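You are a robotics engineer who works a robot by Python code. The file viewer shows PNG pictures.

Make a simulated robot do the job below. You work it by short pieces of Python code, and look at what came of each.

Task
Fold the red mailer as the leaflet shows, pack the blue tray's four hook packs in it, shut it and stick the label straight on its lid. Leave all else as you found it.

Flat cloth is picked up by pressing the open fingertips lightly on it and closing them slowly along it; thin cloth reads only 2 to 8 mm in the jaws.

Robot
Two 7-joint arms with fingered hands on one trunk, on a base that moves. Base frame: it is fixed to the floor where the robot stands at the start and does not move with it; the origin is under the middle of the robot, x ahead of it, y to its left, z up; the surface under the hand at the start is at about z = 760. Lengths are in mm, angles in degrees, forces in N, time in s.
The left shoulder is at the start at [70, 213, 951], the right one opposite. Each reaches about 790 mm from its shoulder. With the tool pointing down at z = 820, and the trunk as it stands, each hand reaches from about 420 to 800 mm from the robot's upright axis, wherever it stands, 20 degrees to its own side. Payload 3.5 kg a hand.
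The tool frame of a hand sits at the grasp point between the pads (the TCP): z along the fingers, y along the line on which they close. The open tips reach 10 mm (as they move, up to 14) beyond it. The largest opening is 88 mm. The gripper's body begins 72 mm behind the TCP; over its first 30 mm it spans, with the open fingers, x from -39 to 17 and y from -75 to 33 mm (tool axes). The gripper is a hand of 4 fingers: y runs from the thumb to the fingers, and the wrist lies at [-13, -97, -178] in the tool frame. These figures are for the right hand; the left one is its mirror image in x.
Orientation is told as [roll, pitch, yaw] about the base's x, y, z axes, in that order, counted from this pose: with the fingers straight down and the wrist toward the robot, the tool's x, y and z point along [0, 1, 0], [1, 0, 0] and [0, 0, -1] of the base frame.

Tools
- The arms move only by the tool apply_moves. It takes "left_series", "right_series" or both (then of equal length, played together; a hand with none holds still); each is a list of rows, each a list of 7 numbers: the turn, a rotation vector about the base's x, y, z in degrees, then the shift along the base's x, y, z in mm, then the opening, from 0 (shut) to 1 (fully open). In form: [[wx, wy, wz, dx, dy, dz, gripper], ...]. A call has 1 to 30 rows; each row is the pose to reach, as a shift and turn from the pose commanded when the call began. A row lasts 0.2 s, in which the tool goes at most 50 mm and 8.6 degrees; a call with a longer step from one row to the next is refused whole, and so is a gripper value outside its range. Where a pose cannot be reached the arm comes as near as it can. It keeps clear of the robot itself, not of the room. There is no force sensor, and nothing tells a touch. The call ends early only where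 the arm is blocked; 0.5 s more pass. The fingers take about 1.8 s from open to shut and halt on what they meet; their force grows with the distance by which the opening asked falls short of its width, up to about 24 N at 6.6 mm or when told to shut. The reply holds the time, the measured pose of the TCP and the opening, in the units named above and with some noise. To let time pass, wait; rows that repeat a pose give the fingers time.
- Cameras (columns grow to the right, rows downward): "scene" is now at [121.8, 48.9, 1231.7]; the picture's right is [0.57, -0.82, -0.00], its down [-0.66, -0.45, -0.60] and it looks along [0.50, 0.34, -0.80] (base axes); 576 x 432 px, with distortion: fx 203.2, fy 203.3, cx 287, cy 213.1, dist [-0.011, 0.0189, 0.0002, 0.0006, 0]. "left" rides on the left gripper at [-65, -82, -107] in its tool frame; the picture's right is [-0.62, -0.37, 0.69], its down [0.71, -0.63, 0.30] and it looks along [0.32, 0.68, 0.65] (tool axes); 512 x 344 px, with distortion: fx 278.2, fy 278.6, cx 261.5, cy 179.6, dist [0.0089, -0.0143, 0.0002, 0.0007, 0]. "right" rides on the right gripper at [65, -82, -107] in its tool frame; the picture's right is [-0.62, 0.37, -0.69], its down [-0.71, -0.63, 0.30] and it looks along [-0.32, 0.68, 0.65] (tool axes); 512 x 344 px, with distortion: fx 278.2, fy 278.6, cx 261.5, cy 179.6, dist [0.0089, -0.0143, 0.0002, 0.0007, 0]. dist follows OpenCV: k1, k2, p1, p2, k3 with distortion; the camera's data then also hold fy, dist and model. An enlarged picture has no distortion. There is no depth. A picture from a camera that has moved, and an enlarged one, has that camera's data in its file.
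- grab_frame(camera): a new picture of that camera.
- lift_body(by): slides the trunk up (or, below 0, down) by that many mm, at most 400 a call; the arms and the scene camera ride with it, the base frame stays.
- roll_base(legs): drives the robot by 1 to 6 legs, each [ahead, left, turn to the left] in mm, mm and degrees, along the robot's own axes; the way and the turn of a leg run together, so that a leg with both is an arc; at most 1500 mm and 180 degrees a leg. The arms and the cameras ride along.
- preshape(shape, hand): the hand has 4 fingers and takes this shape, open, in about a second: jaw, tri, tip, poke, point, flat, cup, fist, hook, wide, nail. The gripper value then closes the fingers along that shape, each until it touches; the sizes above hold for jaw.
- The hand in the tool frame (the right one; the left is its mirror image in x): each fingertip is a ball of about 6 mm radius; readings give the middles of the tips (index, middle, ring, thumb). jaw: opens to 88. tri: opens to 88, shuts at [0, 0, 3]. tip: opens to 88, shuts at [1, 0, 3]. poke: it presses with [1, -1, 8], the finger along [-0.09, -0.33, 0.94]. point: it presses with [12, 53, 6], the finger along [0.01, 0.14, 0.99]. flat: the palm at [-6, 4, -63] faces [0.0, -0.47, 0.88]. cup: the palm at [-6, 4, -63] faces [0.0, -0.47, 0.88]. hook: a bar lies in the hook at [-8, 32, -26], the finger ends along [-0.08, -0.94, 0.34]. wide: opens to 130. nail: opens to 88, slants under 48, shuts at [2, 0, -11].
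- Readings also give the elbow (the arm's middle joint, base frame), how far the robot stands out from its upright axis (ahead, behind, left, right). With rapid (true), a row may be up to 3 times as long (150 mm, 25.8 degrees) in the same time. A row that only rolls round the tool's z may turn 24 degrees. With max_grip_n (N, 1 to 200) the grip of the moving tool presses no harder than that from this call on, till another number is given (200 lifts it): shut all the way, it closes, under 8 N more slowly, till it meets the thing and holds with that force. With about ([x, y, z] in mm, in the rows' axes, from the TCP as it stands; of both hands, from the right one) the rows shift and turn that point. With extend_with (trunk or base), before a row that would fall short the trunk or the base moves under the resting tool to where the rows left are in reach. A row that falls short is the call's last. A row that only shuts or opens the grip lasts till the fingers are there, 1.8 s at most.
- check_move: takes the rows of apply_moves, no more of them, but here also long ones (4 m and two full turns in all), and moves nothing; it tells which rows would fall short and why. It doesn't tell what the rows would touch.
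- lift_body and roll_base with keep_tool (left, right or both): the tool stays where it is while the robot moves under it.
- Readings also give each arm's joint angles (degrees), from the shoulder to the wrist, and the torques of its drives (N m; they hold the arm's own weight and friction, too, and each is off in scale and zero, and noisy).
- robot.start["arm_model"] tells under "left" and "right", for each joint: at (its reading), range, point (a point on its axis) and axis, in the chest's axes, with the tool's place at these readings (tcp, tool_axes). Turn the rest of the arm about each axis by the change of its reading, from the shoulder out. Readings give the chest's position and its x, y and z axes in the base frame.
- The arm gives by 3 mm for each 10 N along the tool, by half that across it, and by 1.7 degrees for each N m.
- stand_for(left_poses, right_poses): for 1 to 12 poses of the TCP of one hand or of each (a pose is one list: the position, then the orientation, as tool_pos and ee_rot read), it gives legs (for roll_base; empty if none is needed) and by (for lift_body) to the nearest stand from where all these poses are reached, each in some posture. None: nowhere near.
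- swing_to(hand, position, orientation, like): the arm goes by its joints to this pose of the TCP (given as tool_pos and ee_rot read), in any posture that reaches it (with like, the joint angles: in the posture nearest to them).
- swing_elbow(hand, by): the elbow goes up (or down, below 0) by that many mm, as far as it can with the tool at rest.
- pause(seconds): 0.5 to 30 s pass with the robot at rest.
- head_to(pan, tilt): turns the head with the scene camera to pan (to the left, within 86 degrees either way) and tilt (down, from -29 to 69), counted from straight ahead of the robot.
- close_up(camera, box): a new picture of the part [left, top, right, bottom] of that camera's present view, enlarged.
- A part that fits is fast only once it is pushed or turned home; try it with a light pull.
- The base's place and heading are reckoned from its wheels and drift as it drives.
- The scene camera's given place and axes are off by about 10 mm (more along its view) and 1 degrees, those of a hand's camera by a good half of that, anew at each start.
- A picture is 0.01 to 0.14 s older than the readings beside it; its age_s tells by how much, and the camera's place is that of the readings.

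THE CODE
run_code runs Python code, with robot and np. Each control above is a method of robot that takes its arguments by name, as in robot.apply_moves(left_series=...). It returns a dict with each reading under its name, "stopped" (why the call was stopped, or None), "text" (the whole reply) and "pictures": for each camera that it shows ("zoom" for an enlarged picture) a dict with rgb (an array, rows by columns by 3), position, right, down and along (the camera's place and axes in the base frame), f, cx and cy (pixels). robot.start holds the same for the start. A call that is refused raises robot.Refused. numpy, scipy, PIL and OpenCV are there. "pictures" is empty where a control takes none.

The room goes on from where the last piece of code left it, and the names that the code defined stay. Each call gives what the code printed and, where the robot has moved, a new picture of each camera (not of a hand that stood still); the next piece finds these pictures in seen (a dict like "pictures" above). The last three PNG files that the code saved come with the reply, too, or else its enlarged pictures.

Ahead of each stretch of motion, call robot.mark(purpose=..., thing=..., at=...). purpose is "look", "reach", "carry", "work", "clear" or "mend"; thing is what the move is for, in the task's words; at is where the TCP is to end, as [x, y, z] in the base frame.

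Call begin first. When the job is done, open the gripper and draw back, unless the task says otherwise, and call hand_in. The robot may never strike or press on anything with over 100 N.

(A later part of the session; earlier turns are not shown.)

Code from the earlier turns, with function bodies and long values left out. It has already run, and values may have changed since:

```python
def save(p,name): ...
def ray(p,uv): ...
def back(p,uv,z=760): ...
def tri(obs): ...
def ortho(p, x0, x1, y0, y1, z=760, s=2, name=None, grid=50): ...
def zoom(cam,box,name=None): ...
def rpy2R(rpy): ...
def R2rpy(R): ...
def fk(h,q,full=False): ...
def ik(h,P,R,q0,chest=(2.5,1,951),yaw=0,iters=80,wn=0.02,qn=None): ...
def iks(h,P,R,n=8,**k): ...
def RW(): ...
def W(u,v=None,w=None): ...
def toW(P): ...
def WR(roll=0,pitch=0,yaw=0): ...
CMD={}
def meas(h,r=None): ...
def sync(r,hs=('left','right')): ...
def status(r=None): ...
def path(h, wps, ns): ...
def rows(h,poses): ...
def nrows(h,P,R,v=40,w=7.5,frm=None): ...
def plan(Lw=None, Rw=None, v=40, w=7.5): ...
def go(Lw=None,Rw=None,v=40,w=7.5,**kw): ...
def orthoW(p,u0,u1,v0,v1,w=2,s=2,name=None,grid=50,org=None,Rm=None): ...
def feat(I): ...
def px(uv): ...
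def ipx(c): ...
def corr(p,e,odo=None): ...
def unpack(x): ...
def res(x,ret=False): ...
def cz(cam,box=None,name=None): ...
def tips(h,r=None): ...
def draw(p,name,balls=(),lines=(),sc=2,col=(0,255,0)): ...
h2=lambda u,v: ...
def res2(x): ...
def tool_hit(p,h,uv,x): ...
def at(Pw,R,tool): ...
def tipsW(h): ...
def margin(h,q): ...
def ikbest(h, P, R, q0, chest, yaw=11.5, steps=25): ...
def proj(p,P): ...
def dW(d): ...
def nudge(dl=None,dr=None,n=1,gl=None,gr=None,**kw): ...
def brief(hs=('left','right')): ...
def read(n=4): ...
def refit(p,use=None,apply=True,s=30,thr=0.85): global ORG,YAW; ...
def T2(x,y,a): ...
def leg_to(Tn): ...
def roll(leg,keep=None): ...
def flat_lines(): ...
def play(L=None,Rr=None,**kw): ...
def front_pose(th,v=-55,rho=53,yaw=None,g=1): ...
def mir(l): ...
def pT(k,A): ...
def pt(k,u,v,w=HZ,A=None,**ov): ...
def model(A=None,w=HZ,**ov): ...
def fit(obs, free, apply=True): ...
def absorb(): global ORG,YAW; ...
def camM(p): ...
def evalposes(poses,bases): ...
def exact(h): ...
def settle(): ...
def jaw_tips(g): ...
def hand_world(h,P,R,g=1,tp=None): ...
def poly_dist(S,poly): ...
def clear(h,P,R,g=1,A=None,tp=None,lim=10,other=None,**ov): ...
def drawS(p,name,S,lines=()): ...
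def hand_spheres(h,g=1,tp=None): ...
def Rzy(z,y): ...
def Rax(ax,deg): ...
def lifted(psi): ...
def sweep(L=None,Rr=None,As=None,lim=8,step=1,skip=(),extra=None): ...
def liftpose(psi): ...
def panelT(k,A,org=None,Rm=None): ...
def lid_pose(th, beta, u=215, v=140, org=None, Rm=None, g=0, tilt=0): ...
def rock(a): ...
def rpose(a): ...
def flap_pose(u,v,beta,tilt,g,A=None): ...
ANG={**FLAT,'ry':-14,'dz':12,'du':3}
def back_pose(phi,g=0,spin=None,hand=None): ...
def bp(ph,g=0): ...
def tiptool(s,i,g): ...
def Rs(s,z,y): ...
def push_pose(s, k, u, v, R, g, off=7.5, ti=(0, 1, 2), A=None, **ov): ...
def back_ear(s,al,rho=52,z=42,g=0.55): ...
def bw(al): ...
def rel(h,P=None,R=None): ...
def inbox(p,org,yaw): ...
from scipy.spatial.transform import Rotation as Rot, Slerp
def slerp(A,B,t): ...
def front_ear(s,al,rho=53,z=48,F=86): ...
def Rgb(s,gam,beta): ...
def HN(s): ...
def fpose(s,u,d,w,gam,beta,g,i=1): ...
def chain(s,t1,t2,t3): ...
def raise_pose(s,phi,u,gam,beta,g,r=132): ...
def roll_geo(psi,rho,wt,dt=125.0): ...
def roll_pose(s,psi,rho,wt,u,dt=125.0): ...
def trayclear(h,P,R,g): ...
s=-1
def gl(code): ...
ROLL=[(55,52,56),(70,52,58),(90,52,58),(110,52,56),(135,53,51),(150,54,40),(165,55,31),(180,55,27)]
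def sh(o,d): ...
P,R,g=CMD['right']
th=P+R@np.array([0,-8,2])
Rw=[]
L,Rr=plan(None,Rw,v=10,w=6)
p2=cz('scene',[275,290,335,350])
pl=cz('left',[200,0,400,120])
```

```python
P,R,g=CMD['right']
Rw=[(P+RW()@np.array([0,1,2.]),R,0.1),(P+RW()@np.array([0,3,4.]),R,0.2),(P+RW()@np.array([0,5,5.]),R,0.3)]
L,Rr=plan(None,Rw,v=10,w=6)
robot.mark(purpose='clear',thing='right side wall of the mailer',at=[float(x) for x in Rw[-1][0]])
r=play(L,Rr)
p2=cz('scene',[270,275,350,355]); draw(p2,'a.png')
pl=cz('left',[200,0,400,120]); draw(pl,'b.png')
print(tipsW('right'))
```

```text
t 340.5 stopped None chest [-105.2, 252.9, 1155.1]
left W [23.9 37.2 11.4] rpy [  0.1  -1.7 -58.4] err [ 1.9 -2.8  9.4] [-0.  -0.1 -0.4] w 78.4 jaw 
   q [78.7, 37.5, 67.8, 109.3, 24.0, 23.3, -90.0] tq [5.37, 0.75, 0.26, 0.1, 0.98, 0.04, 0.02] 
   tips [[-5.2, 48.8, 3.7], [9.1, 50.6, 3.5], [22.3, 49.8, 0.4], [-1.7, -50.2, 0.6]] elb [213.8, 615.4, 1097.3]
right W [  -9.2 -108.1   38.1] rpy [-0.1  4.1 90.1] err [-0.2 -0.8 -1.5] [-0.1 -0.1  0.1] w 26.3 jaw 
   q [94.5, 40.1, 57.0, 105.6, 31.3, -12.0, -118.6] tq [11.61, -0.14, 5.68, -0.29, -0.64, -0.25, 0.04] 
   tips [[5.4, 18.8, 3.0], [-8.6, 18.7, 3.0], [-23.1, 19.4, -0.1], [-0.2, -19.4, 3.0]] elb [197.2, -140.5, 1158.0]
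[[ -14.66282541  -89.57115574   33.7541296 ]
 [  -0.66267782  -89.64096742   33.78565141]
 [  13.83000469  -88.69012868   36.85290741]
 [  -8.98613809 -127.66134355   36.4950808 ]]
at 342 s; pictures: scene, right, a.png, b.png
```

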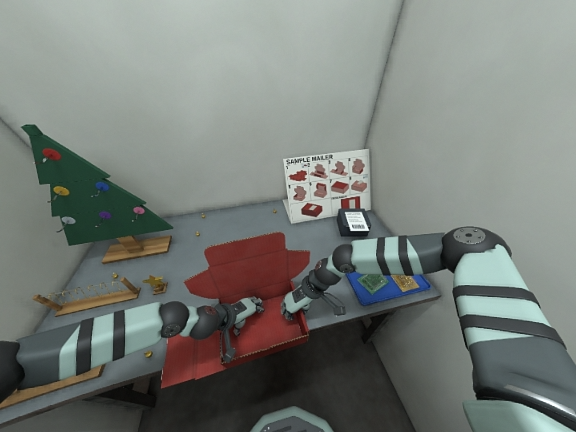

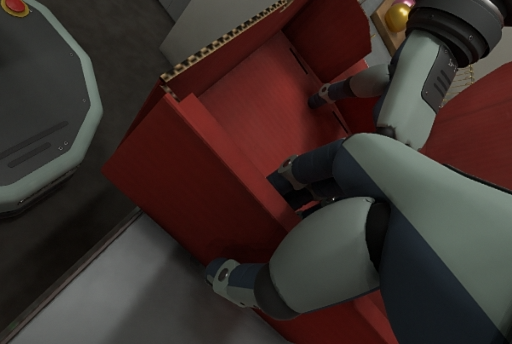

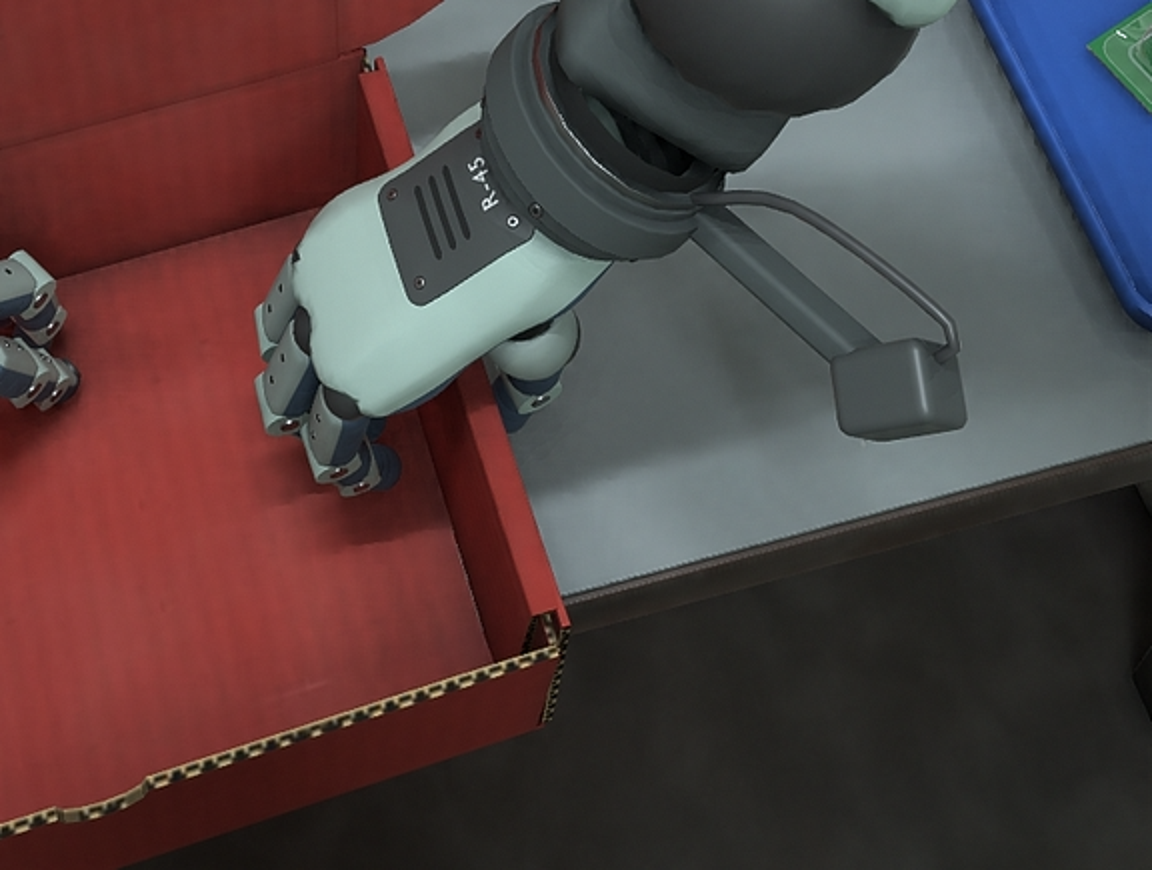

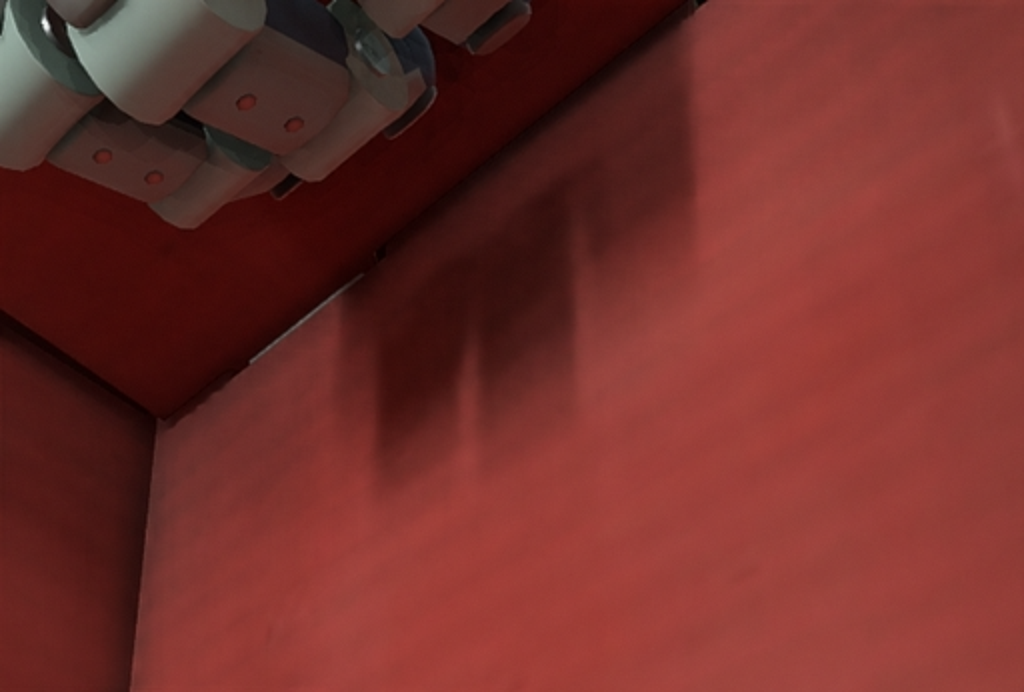

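```python
ANG.update(chain(-1,88.5,90,91.5)); ANG['F']=85.5; ANG['B']=85.5
p3=cz('scene',[170,225,370,400]); draw(p3,'a.png',lines=model())
s=1
a0=raise_pose(s,-8.5,-99,40,30,1,r=130); a1=raise_pose(s,-7.5,-58,40,30,1,r=130)
print(np.round([a1[0]+a1[1]@(np.array(t)*[-1,1,1]) for t in jaw_tips(1)]))
Rc=CMD['left'][1]; Rr_=CMD['right'][1]; hR=(W(22,-39,2),WR(0,-1.6,58),1)
Lw=[(W(16,42,45),Rc,1),(W(0,55,118),slerp(Rc,a0[1],0.08),1),(W(-50,140,135),slerp(Rc,a0[1],0.35),1),(W(-110,225,85),slerp(Rc,a0[1],0.7),1),(W(-132,257,10),slerp(Rc,a0[1],0.95),1),a0,a1]
Rw=[(W(-9,-111,65),Rr_,0.38),(W(-6,-108,104),slerp(Rr_,hR[1],0.15),0.55),(W(8,-60,108),slerp(Rr_,hR[1],0.7),0.85),(W(17,-40,70),hR[1],1),(W(21,-39,22),hR[1],1),(W(22,-39,10),hR[1],1),hR]
L,Rr=plan(Lw,Rw,v=40); sweep(L,Rr,lim=20)
r=play(L,Rr,check=True)
```

```text
[[228. 478. 736.]
 [237. 488. 737.]
 [244. 501. 738.]
 [191. 512. 651.]]
17 rows; closest (mm,row): {'l floor:tip': (12, 0), 'l B:tip': (8, 0), 'l B:finger': (10, 0), 'l lid:finger': (15, 1), 'l table:tip': (15, 0), 'r FR:tip': (9, 0), 'r FR:finger': (18, 0), 'r BR:tip': (16, 0), 'r SR:tip': (5, 0), 'r SR:finger': (12, 0), 'r PR:tip': (10, 2), 'r PR:finger': (13, 0), 'r IR:tip': (11, 0), 'r IR:finger': (19, 0), 'l lid:tip': (15, 1), 'l FL:tip': (18, 2), 'r lid:tip': (13, 10), 'r lid:finger': (13, 10), 'r B:tip': (4, 14), 'r B:finger': (6, 14), 'r floor:tip': (-7, 16), 'r table:tip': (-6, 16), 'l IL:tip': (2, 16), 'r B:palm': (18, 15), 'r lid:palm': (19, 14), 'r F:cam': (12, 16), 'l IL:finger': (2, 16), 'r floor:finger': (16, 16), 'r SR:wrist': (17, 16), 'r PR:wrist': (17, 16), 'r IR:wrist': (17, 16), 'r table:finger': (19, 16)}
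left hand would fall short: row 7, 8 (row 7: joint 4 at its end (1 is at the shoulder); short by 12.0 mm and 2.0 degrees; another posture of the arm reaches the last pose; with extend_with the robot looks for a place from which the rows are in reach)
left fingertips at the last pose, as now bent (base frame): [[227.0, 477.0, 735.0], [237.0, 487.0, 736.0], [243.0, 500.0, 738.0], [190.0, 511.0, 652.0]]
right fingertips at the last pose, as now bent (base frame): [[335.0, 225.0, 758.0], [347.0, 218.0, 758.0], [359.0, 211.0, 761.0], [320.0, 188.0, 757.0]]
at 346 s; pictures: scene, a.png
```

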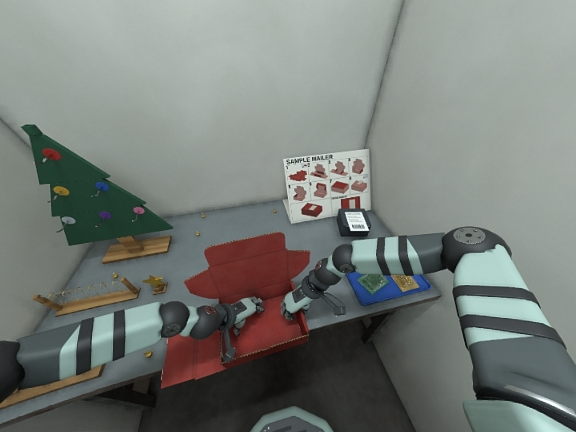

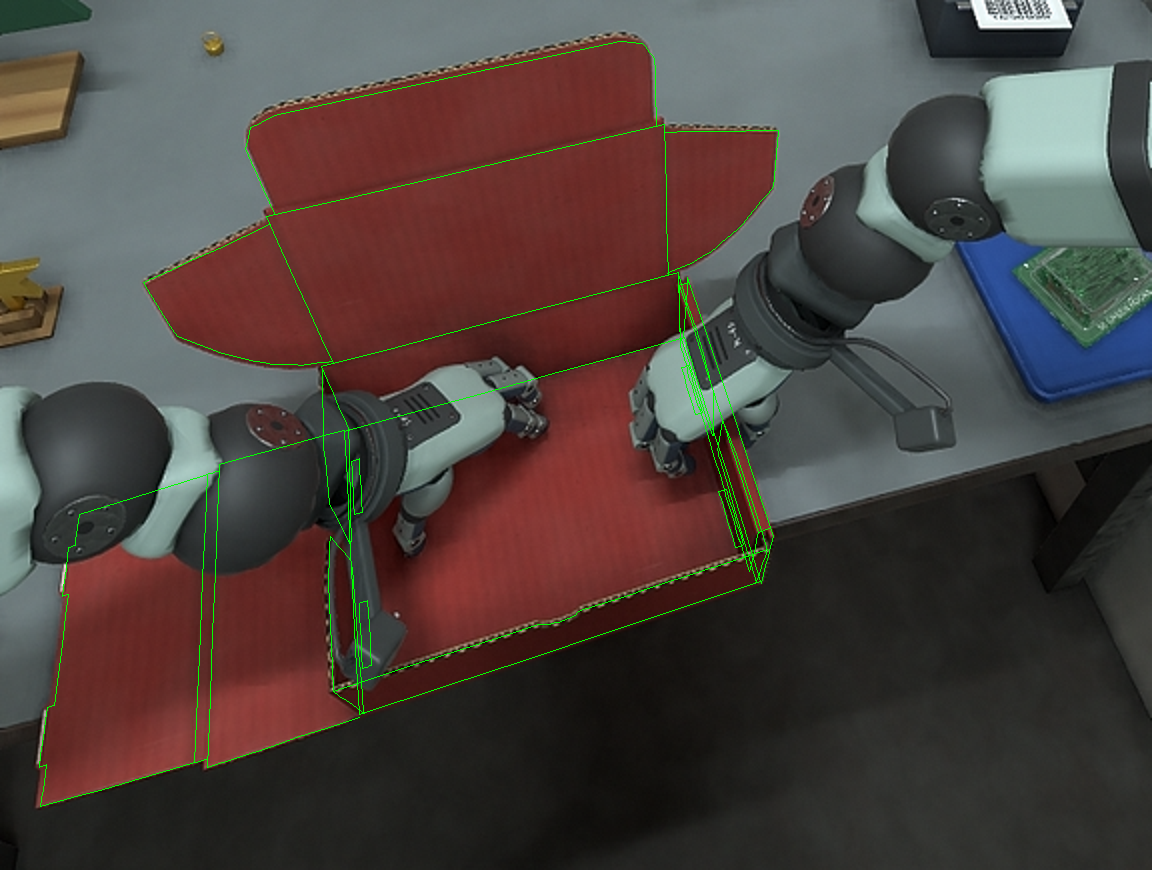

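```python
a0=raise_pose(s,-10,-99,40,30,1,r=130); a1=raise_pose(s,-9,-60,40,30,1,r=130)
Lw=[(W(16,42,45),Rc,1),(W(4,55,116),slerp(Rc,a0[1],0.08),1),(W(-15,160,122),slerp(Rc,a0[1],0.45),1),(W(-72,245,76),slerp(Rc,a0[1],0.85),1),(W(-128,258,25),a0[1],1),a0,a1]
L,Rr=plan(Lw,Rw,v=40); sweep(L,Rr,lim=15)
r=play(L,Rr,check=True)
RAISEL=[(0,-58,40,30,1),(8,-57,40,30,1),(16,-52,44,30,1),(30,-44,52,32,0.95),(45,-38,60,34,0.9),(60,-30,68,35,0.87),(75,-22,76,34,0.85),(90,-12,84,33,0.85),(100,-5,90,33,0.85)]
Lall=Lw+[raise_pose(s,*a,r=130) for a in RAISEL]+[roll_pose(s,*a,0)[0] for a in ROLL]
def longcheck(h,ws):
    rows_=[list(np.r_[np.degrees(Rot.from_matrix(R@CMD[h][1].T).as_rotvec()),P-CMD[h][0],g]) for P,R,g in ws]
    print(robot.check_move(**{h+'_series':rows_})['text'][:500])
longcheck('left',Lall)
for a in RAISEL:
    o=raise_pose(s,*a,r=130); S_=hand_world('left',*o); print(a[0],clear('left',*o,lim=12,**chain(s,max(a[0]-7,0),9,9)),'cap',np.round((np.linalg.norm(S_[:,:3]-[312,580,775],axis=1)-S_[:,3]).min()))
```

```text
18 rows; closest (mm,row): {'l floor:tip': (12, 0), 'l B:tip': (8, 0), 'l B:finger': (10, 0), 'r FR:tip': (9, 0), 'r SR:tip': (5, 0), 'r SR:finger': (12, 0), 'r PR:tip': (10, 2), 'r PR:finger': (13, 0), 'r IR:tip': (11, 0), 'r B:tip': (4, 16), 'r lid:tip': (12, 12), 'r B:finger': (6, 16), 'r lid:finger': (12, 12), 'r floor:tip': (-7, 17), 'r table:tip': (-6, 17), 'l IL:tip': (6, 17), 'l IL:finger': (6, 17), 'r F:cam': (12, 17)}
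every row is in reach
left fingertips at the last pose, as now bent (base frame): [[225.0, 476.0, 731.0], [236.0, 486.0, 733.0], [241.0, 499.0, 735.0], [188.0, 510.0, 648.0]]
right fingertips at the last pose, as now bent (base frame): [[335.0, 225.0, 758.0], [347.0, 218.0, 758.0], [359.0, 211.0, 761.0], [320.0, 188.0, 757.0]]
every row is in reach
left fingertips at the last pose, as now bent (base frame): [[288.0, 309.0, 784.0], [302.0, 308.0, 784.0], [316.0, 308.0, 787.0], [289.0, 406.0, 791.0]]
0 {'IL:tip': 10, 'IL:finger': 11} cap 98.0
8 {'IL:tip': -5, 'IL:finger': -3} cap 96.0
16 {'IL:tip': -5, 'IL:finger': 3} cap 95.0
30 {'IL:tip': -6, 'IL:finger': -1} cap 104.0
45 {'IL:tip': -6, 'IL:finger': 4} cap 112.0
60 {'IL:tip': -5} cap 103.0
75 {'IL:tip': -3} cap 87.0
90 {'IL:tip': -1} cap 72.0
100 {'IL:tip': -1} cap 59.0
at 349 s; pictures: scene
```

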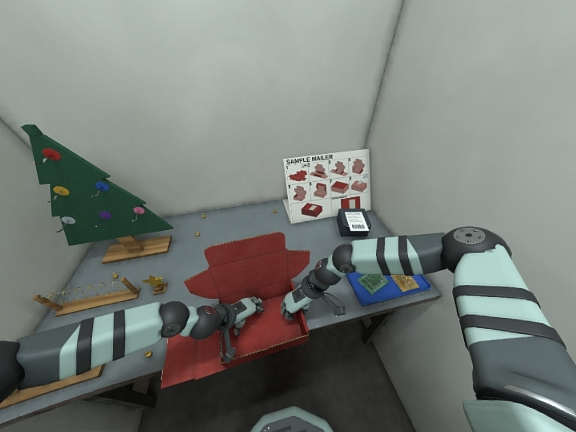

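```python
robot.mark(purpose='reach',thing='left side wall of the mailer',at=[float(x) for x in a1[0]])
r=play(L,Rr)
p2=cz('scene',[160,290,280,410]); draw(p2,'a.png',lines=model())
print(tips('left'))
```

```text
t 355.0 stopped None chest [-106.8, 251.8, 1156.8]
left W [-87.8 252.9 -65.1] rpy [  0.8 -59.9 -40.9] err [-0.8 -2.6  2.9] [ 0.4 -0.2 -0.2] w 82.6 jaw 
   q [-9.8, 45.2, 114.3, 64.9, -69.4, -50.0, -112.2] tq [1.3, 6.7, 1.47, 1.94, -1.03, -0.15, -0.04] 
   tips [[-5.2, 48.8, 3.7], [9.2, 49.9, 3.8], [22.3, 49.8, 0.4], [0.5, -49.7, 1.2]] elb [-51.1, 653.1, 931.5]
right W [ 25.  -39.8  10.4] rpy [-0.4 -2.6 58. ] err [ 3.  -0.8  8.4] [ 0.6 -0.9  0. ] w 86.0 jaw 
   q [83.4, 34.2, 60.9, 105.2, 18.6, 14.9, -93.8] tq [5.24, -0.85, -0.52, -0.63, 1.14, 0.05, -0.07] 
   tips [[5.6, 48.5, 1.2], [-9.1, 48.1, 4.2], [-23.4, 50.4, -0.3], [-1.2, -51.7, 1.1]] elb [206.5, -112.8, 1111.4]
[[225.63996377 472.93672385 734.72756912]
 [234.9482974  483.93355138 735.72992094]
 [240.58671734 496.11811096 737.44010469]
 [188.69612937 509.44604953 650.80372127]]
at 355 s; pictures: scene, right, left, a.png
```

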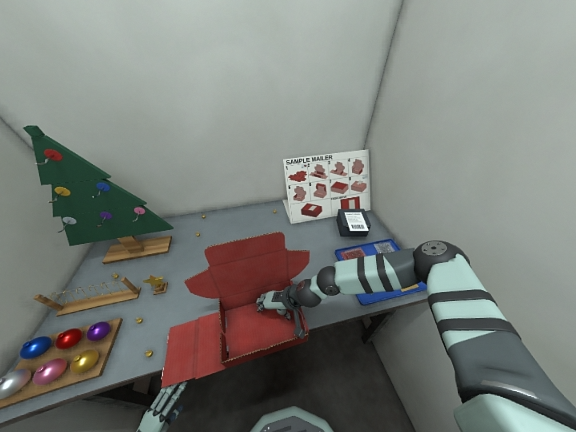

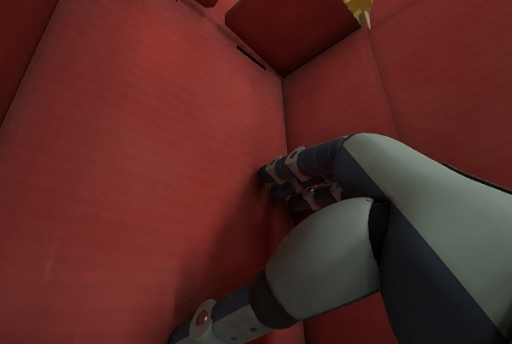

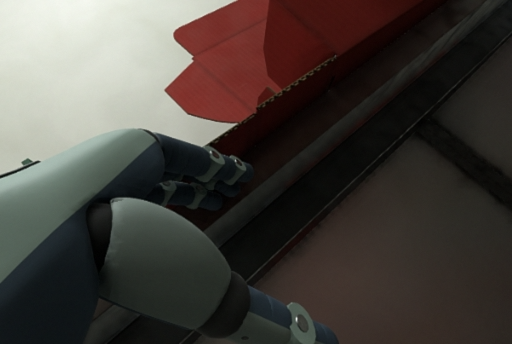

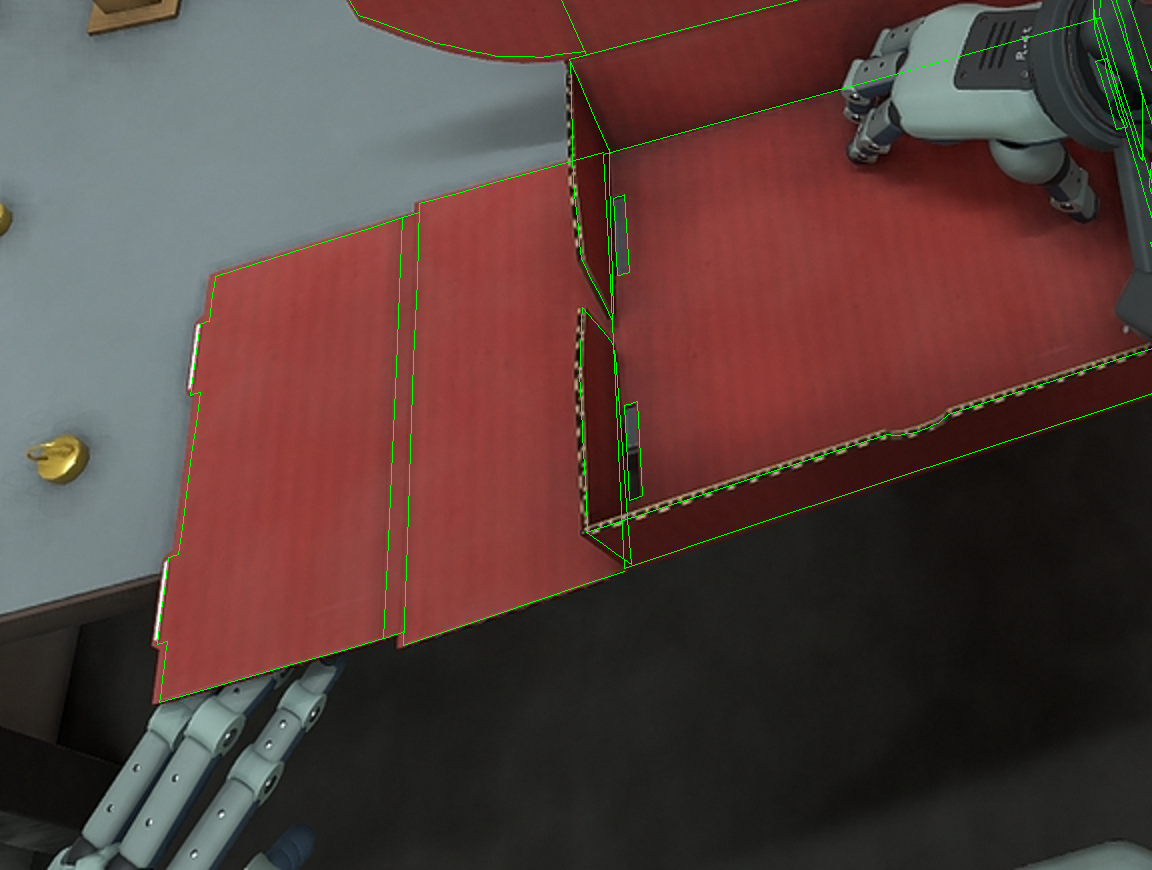

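```python
Lw=[raise_pose(s,*a,r=132) for a in RAISEL]+[roll_pose(s,55,55,56,0)[0]]
L,Rr=plan(Lw,None,v=25)
robot.mark(purpose='work',thing='left side wall of the mailer',at=[float(x) for x in roll_pose(s,180,55,32,0)[0][0]])
r=play(L,Rr)
ANG.update(chain(s,90,33,22))
p2=cz('scene',[180,270,290,380]); draw(p2,'a.png',lines=model())
print(tipsW('left'))
```

```text
t 358.7 stopped None chest [-105.8, 253.1, 1156.6]
left W [ -7.  101.6  94.9] rpy [  0.  -53.  -90.4] err [ 2.  -0.3  2.3] [-0.2  0.  -0.4] w 73.7 jaw 
   q [43.8, 59.8, 99.8, 96.2, 4.6, -51.1, -131.6] tq [8.49, 4.53, 4.93, 3.03, -0.74, -0.2, 0.02] 
   tips [[-5.2, 42.8, 2.8], [8.8, 43.0, 3.3], [22.8, 43.3, 0.0], [-0.4, -44.0, 3.0]] elb [100.2, 698.9, 1035.8]
right W [ 24.8 -38.6  10.9] rpy [-0.3 -2.4 57.7] err [2.8 0.4 8.9] [ 0.5 -0.7 -0.3] w 84.2 jaw 
   q [83.5, 34.1, 61.0, 105.4, 18.9, 15.3, -93.2] tq [5.18, -0.46, -0.94, -0.78, 1.51, 0.15, 0.0] 
   tips [[5.6, 48.5, 1.2], [-8.5, 52.2, 2.7], [-23.4, 50.4, -0.3], [-1.2, -51.7, 1.1]] elb [209.1, -112.5, 1113.6]
[[-12.42556654  73.64677581 127.39651777]
 [  1.57062916  73.03311968 127.25533736]
 [ 15.58679467  75.39402994 129.48091759]
 [ -7.27605739 125.69119501  57.95459249]]
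at 359 s; pictures: scene, left, a.png
```

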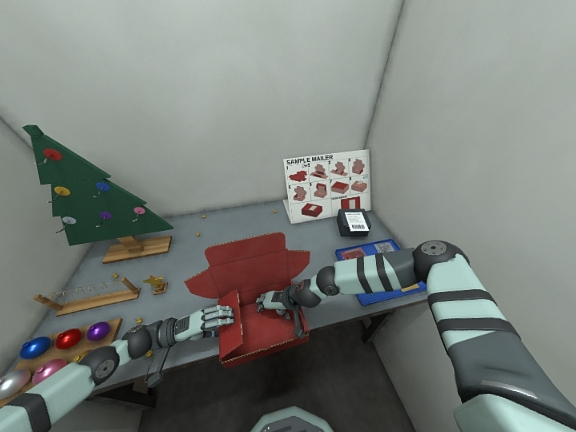

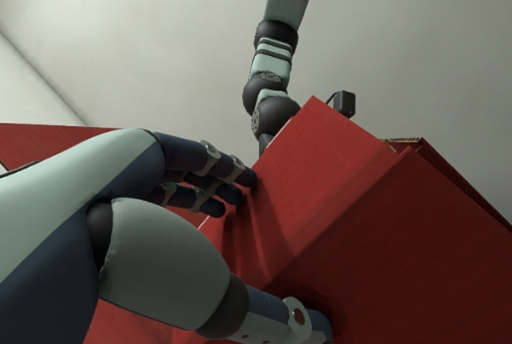

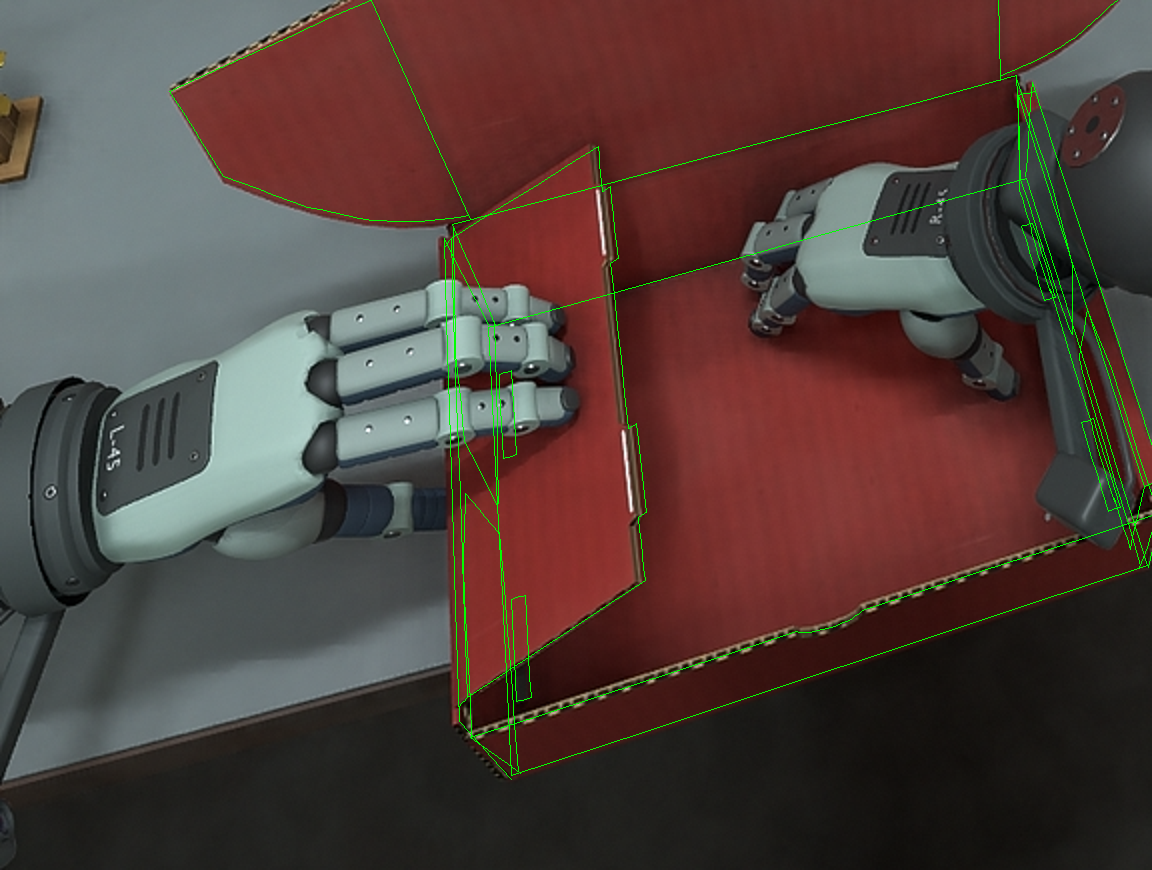

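```python
ANG['FL']=90;ANG['BL']=90
offL=RW()@np.array([0,0,-1.5])
Lw=[sh(roll_pose(s,*a,0)[0],offL) for a in [(70,55,57),(90,55,57),(110,55,54),(123,55,52),(135,55,48),(150,55,39),(160,54,34)]]
def pinch_pose(s,D,wf,beta,g,dt=124.5,u=0):
    b=np.radians(beta); return fpose(s,u,dt-D*np.sin(b),wf,90,beta,(D-13)/87)[:2]+(g,)
Lw+=[sh(pinch_pose(s,*a),offL) for a in [(30,35.5,89,0.16),(25,37,86,0.08),(21,38,83,0.0),(19,38,83,0.0),(19,38,83,0.0)]]
for o in Lw[5:]: print(np.round(toW(o[0]),1),np.round(R2rpy(RW().T@o[1])),round(o[2],2))
L,Rr=plan(Lw,None,v=14,w=6); print(len(L))
r=play(L,Rr,max_grip_n=200)
p2=cz('scene',[190,290,270,370]); draw(p2,'a.png')
pr=cz('right',[130,0,340,130]); draw(pr,'b.png')
print(tipsW('left'))
```

```text
[ -9.  100.3  41. ] [  0.   2. -90.] 0.41
[ -9.  104.5  36.2] [  0.   2. -90.] 0.31
[ -9.  109.2  37.7] [  0.  -1. -90.] 0.16
[ -9.  111.9  38.4] [  0.  -4. -90.] 0.08
[ -9.  114.1  38.8] [  0.  -7. -90.] 0.0
[ -9.  115.   38.8] [  0.  -7. -90.] 0.0
[ -9.  115.   38.8] [  0.  -7. -90.] 0.0
18
t 362.8 stopped None chest [-104.8, 251.7, 1157.9]
left W [ -9.3 113.   37.5] rpy [ -0.1  -6.7 -90.5] err [-0.3 -2.  -1.3] [ 0.3  0.1 -0.5] w 24.9 jaw 
   q [66.0, 54.9, 90.8, 108.5, 41.3, -8.3, -128.7] tq [11.05, 3.14, 5.13, 1.2, -0.12, -0.08, 0.0] 
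   tips [[-4.6, 19.2, 3.0], [10.1, 19.5, 2.9], [23.1, 19.7, -0.6], [-1.2, -12.9, 1.3]] elb [146.9, 686.1, 1078.8]
right W [ 25.  -38.1  11.4] rpy [-0.2 -2.1 57.8] err [3.  0.9 9.4] [ 0.3 -0.4 -0.2] w 81.3 jaw 
   q [83.5, 33.8, 61.0, 105.3, 19.2, 15.5, -93.0] tq [4.16, 0.63, -1.4, -0.39, 1.64, 0.09, -0.09] 
   tips [[5.6, 48.5, 1.2], [-8.1, 49.9, 3.1], [-23.4, 50.4, -0.3], [0.6, -50.6, 0.8]] elb [211.4, -113.0, 1114.0]
[[-14.11455749  93.63755652  36.76854442]
 [  0.58262187  93.22394606  36.87738145]
 [ 13.58999692  93.32099045  40.35427326]
 [-10.44037742 125.68604994  34.7059077 ]]
at 364 s; pictures: scene, left, a.png, b.png
```

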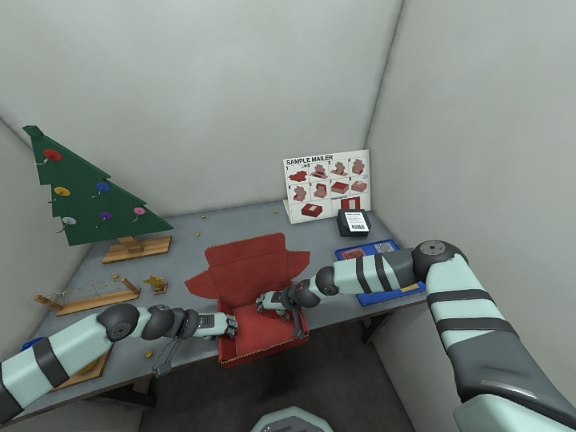

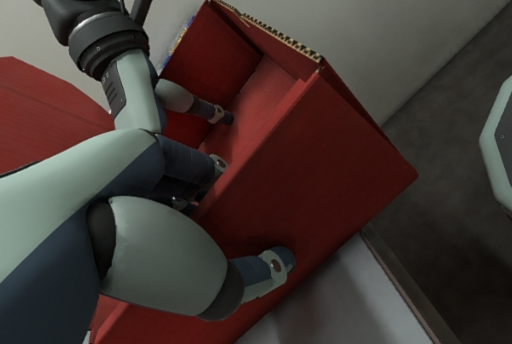

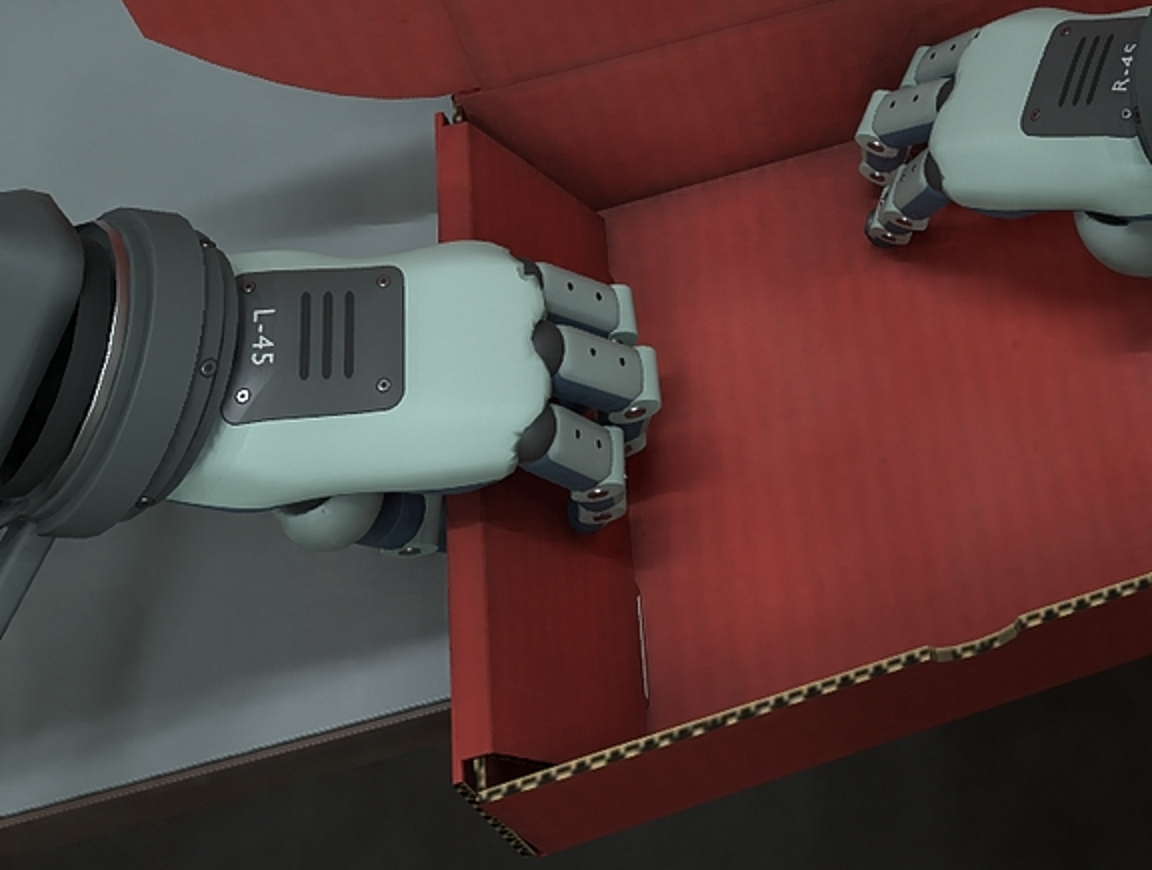

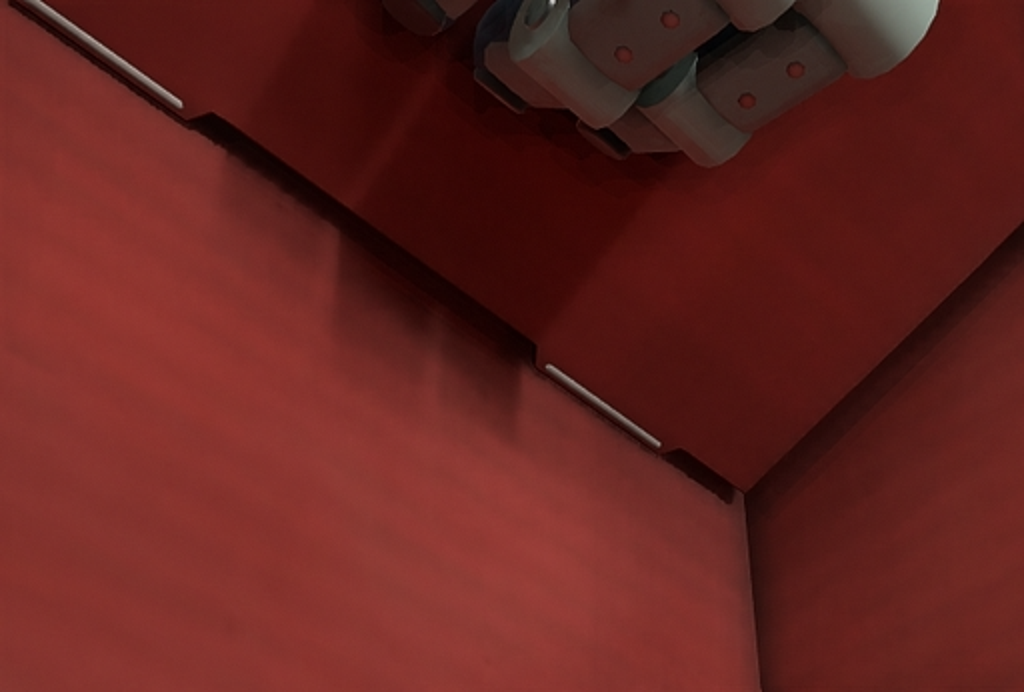

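```python
r=settle(); status(); print(tipsW('left'))
pr=cz('right',[130,0,340,130]); draw(pr,'b.png')
```

```text
t 362.8 stopped None chest [-104.8, 251.7, 1157.9]
left W [ -9.2 111.5  39.2] rpy [  0.   -6.9 -90.4] err [-0.2 -3.5  0.4] [ 0.1 -0.  -0.4] w 24.9 jaw 
   q [66.0, 54.9, 90.8, 108.5, 41.3, -8.3, -128.7] tq [11.05, 3.14, 5.13, 1.2, -0.12, -0.08, 0.0] 
   tips [[-4.6, 19.2, 3.0], [10.1, 19.5, 2.9], [23.1, 19.7, -0.6], [-1.2, -12.9, 1.3]] elb [146.9, 686.1, 1078.8]
right W [ 26.4 -37.3  10.6] rpy [-0.3 -2.3 57.8] err [4.4 1.7 8.6] [ 0.4 -0.7 -0.2] w 81.3 jaw 
   q [83.5, 33.8, 61.0, 105.3, 19.2, 15.5, -93.0] tq [4.16, 0.63, -1.4, -0.39, 1.64, 0.09, -0.09] 
   tips [[5.6, 48.5, 1.2], [-8.1, 49.9, 3.1], [-23.4, 50.4, -0.3], [0.6, -50.6, 0.8]] elb [211.4, -113.0, 1114.0]
[[-13.89919493  92.09601438  38.48176765]
 [  0.79856407  91.71299354  38.62024258]
 [ 13.79900722  91.84937762  42.12165336]
 [-10.28667613 124.14428939  36.30972323]]
at 364 s; pictures: b.png
```

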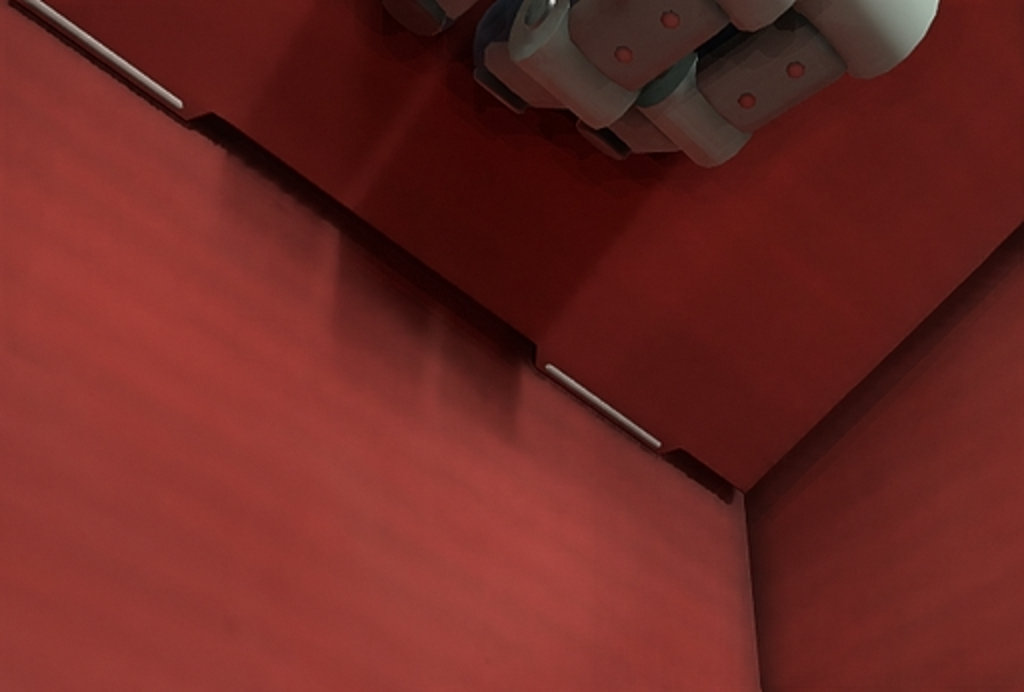

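```python
P,R,g=CMD['left']
tt=np.array([0,-12.9,1.3]); th=P+R@tt
Lw=[]
for b,dz in [(80,1),(77,2),(75,2.5),(75,2.5),(75,2.5)]:
    Rn=Rgb(s,90,b); Lw.append((th-Rn@tt+RW()@np.array([0,-0.5,dz]),Rn,0))
L,Rr=plan(Lw,None,v=10,w=6)
r=play(L,Rr)
p2=cz('scene',[190,290,270,370]); draw(p2,'a.png')
pr=cz('right',[130,0,340,130]); draw(pr,'b.png')
print(tipsW('left'))
```

```text
t 365.2 stopped None chest [-105.1, 252.6, 1157.1]
left W [ -9.7 115.4  42.9] rpy [  0.1 -14.9 -89.9] err [-0.7  0.4 -0.1] [ 0.1 -0.1  0.1] w 12.5 jaw 
   q [60.8, 58.5, 93.5, 107.2, 35.2, -15.4, -132.9] tq [13.15, 1.88, 8.0, 3.98, -2.26, -1.46, 0.09] 
   tips [[-5.7, 11.4, 2.9], [9.0, 12.6, 2.5], [23.6, 13.2, -0.2], [-0.7, -9.3, 1.4]] elb [127.6, 695.9, 1072.5]
right W [ 24.  -37.8  11.6] rpy [-0.5 -2.4 57.8] err [2.  1.2 9.6] [ 0.4 -0.8 -0.2] w 79.9 jaw 
   q [83.5, 34.1, 61.0, 105.6, 18.7, 15.5, -93.3] tq [3.86, 0.4, -1.12, -0.74, 1.68, 0.09, -0.05] 
   tips [[5.6, 48.5, 1.2], [-8.8, 48.7, 2.6], [-23.4, 50.4, -0.3], [0.2, -50.9, 0.7]] elb [210.6, -111.2, 1113.4]
[[-15.41196232 103.65890819  43.01921361]
 [ -0.71059834 102.63830211  43.73911647]
 [ 13.88439389 102.78866955  46.52723258]
 [-10.45565172 124.06085508  39.15455992]]
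at 367 s; pictures: scene, right, left, a.png, b.png
```

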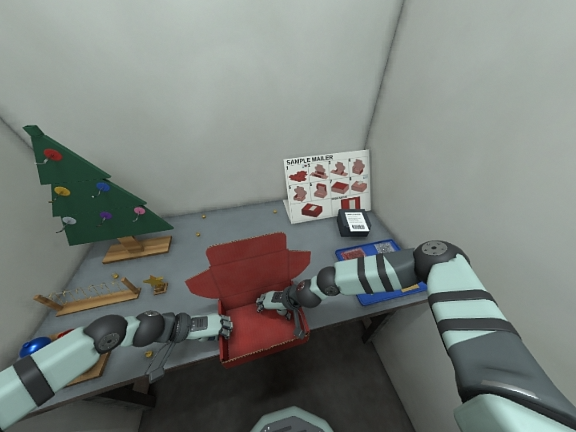

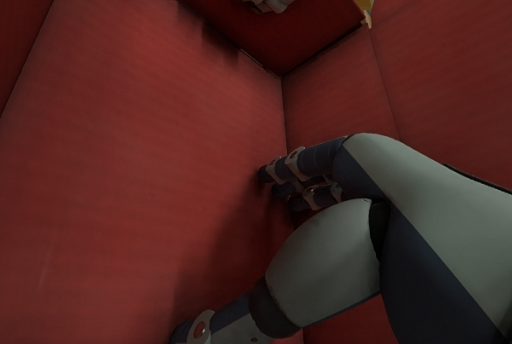

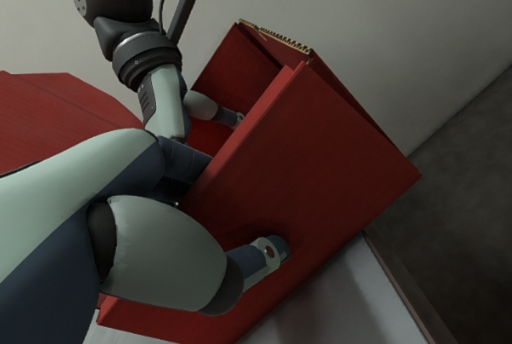

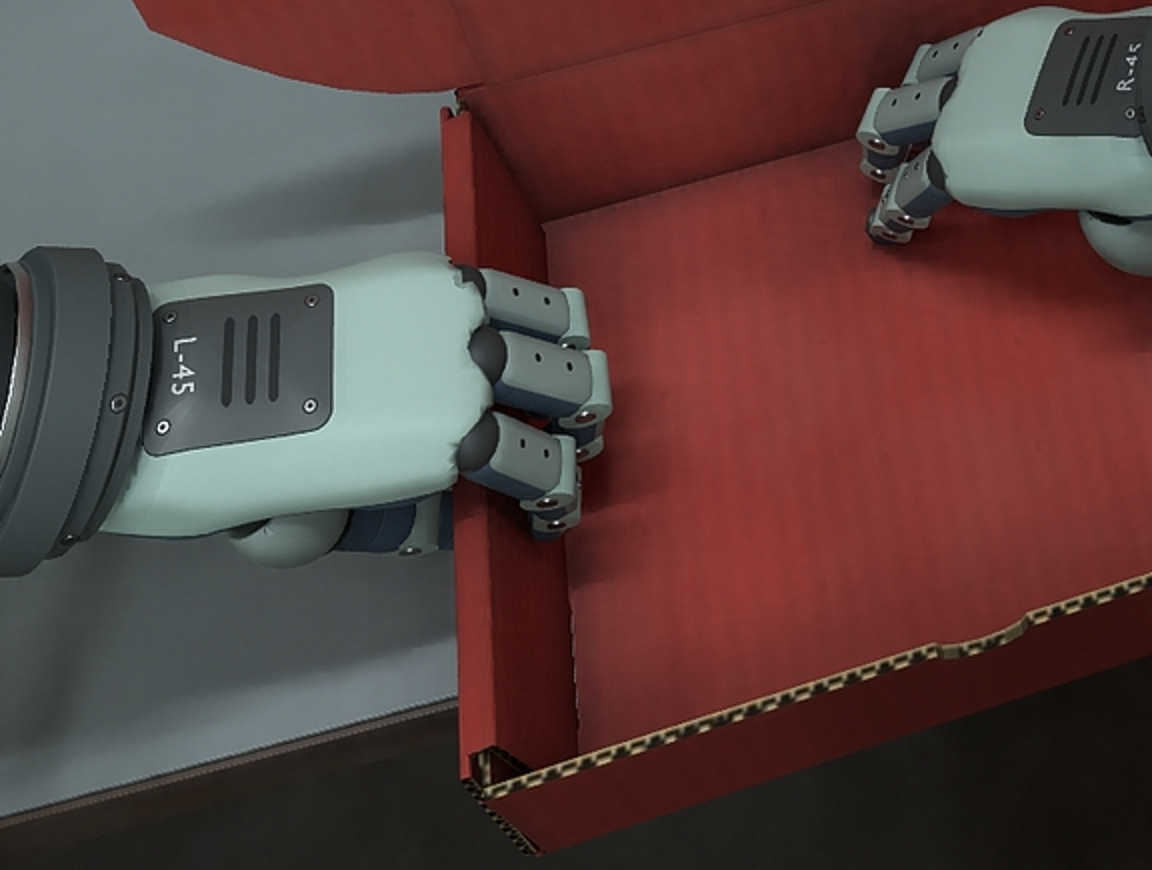

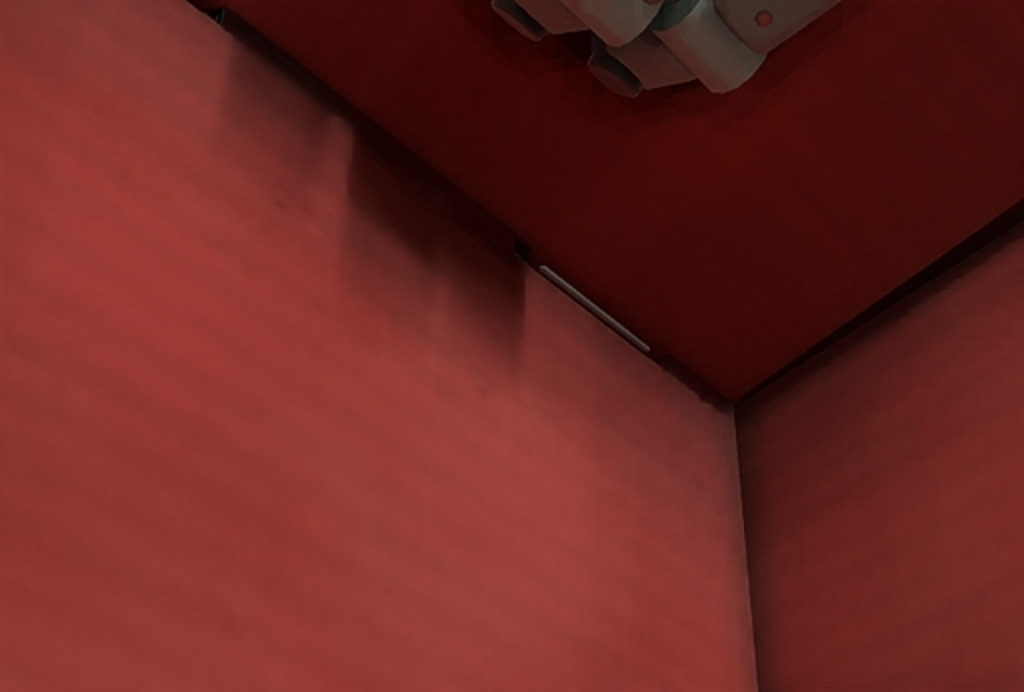

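```python
P,R,g=CMD['left']
tt=np.array([0,-9,1.3]); th=P+R@tt
Lw=[]
for b,dz in [(79,-1),(83,-2),(87,-4.5),(91,-7),(91,-7)]:
    Rn=Rgb(s,90,b); Lw.append((th-Rn@tt+RW()@np.array([0,0,dz]),Rn,0))
L,Rr=plan(Lw,None,v=10,w=6)
r=play(L,Rr)
p2=cz('scene',[190,290,270,370]); draw(p2,'a.png')
pr=cz('right',[130,0,340,130]); draw(pr,'b.png')
print(tipsW('left'))
```

```text
t 370.6 stopped None chest [-108.0, 254.6, 1157.0]
left W [ -9.1 114.9  38.6] rpy [  0.    0.5 -90.1] err [-0.1  0.5  5.1] [-0.5  0.  -0.1] w 7.9 jaw 
   q [69.4, 51.2, 90.3, 109.0, 48.1, -2.6, -124.3] tq [9.16, -1.73, 4.22, 1.4, -1.62, -0.09, -0.05] 
   tips [[-7.0, 7.3, 2.8], [7.9, 7.8, 2.5], [22.9, 9.4, -1.3], [-0.7, -9.3, 1.4]] elb [165.1, 669.1, 1083.4]
right W [ 25.  -39.5  10.8] rpy [-0.4 -2.  57.7] err [ 3.  -0.5  8.8] [ 0.1 -0.6 -0.3] w 78.4 jaw 
   q [83.5, 33.9, 61.0, 105.2, 19.2, 15.4, -93.0] tq [4.24, -0.93, -0.99, 0.29, 1.39, -0.38, 0.08] 
   tips [[5.6, 48.5, 1.2], [-9.3, 49.8, 3.1], [-23.4, 50.4, -0.3], [0.0, -50.4, 0.5]] elb [212.0, -113.4, 1114.3]
[[-16.07380453 107.64046491  35.73640291]
 [ -1.17456335 107.11585289  36.03202822]
 [ 13.8230075  105.46059338  39.81792107]
 [ -9.74930513 124.2182898   37.28121009]]
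at 373 s; pictures: scene, left, a.png, b.png
```

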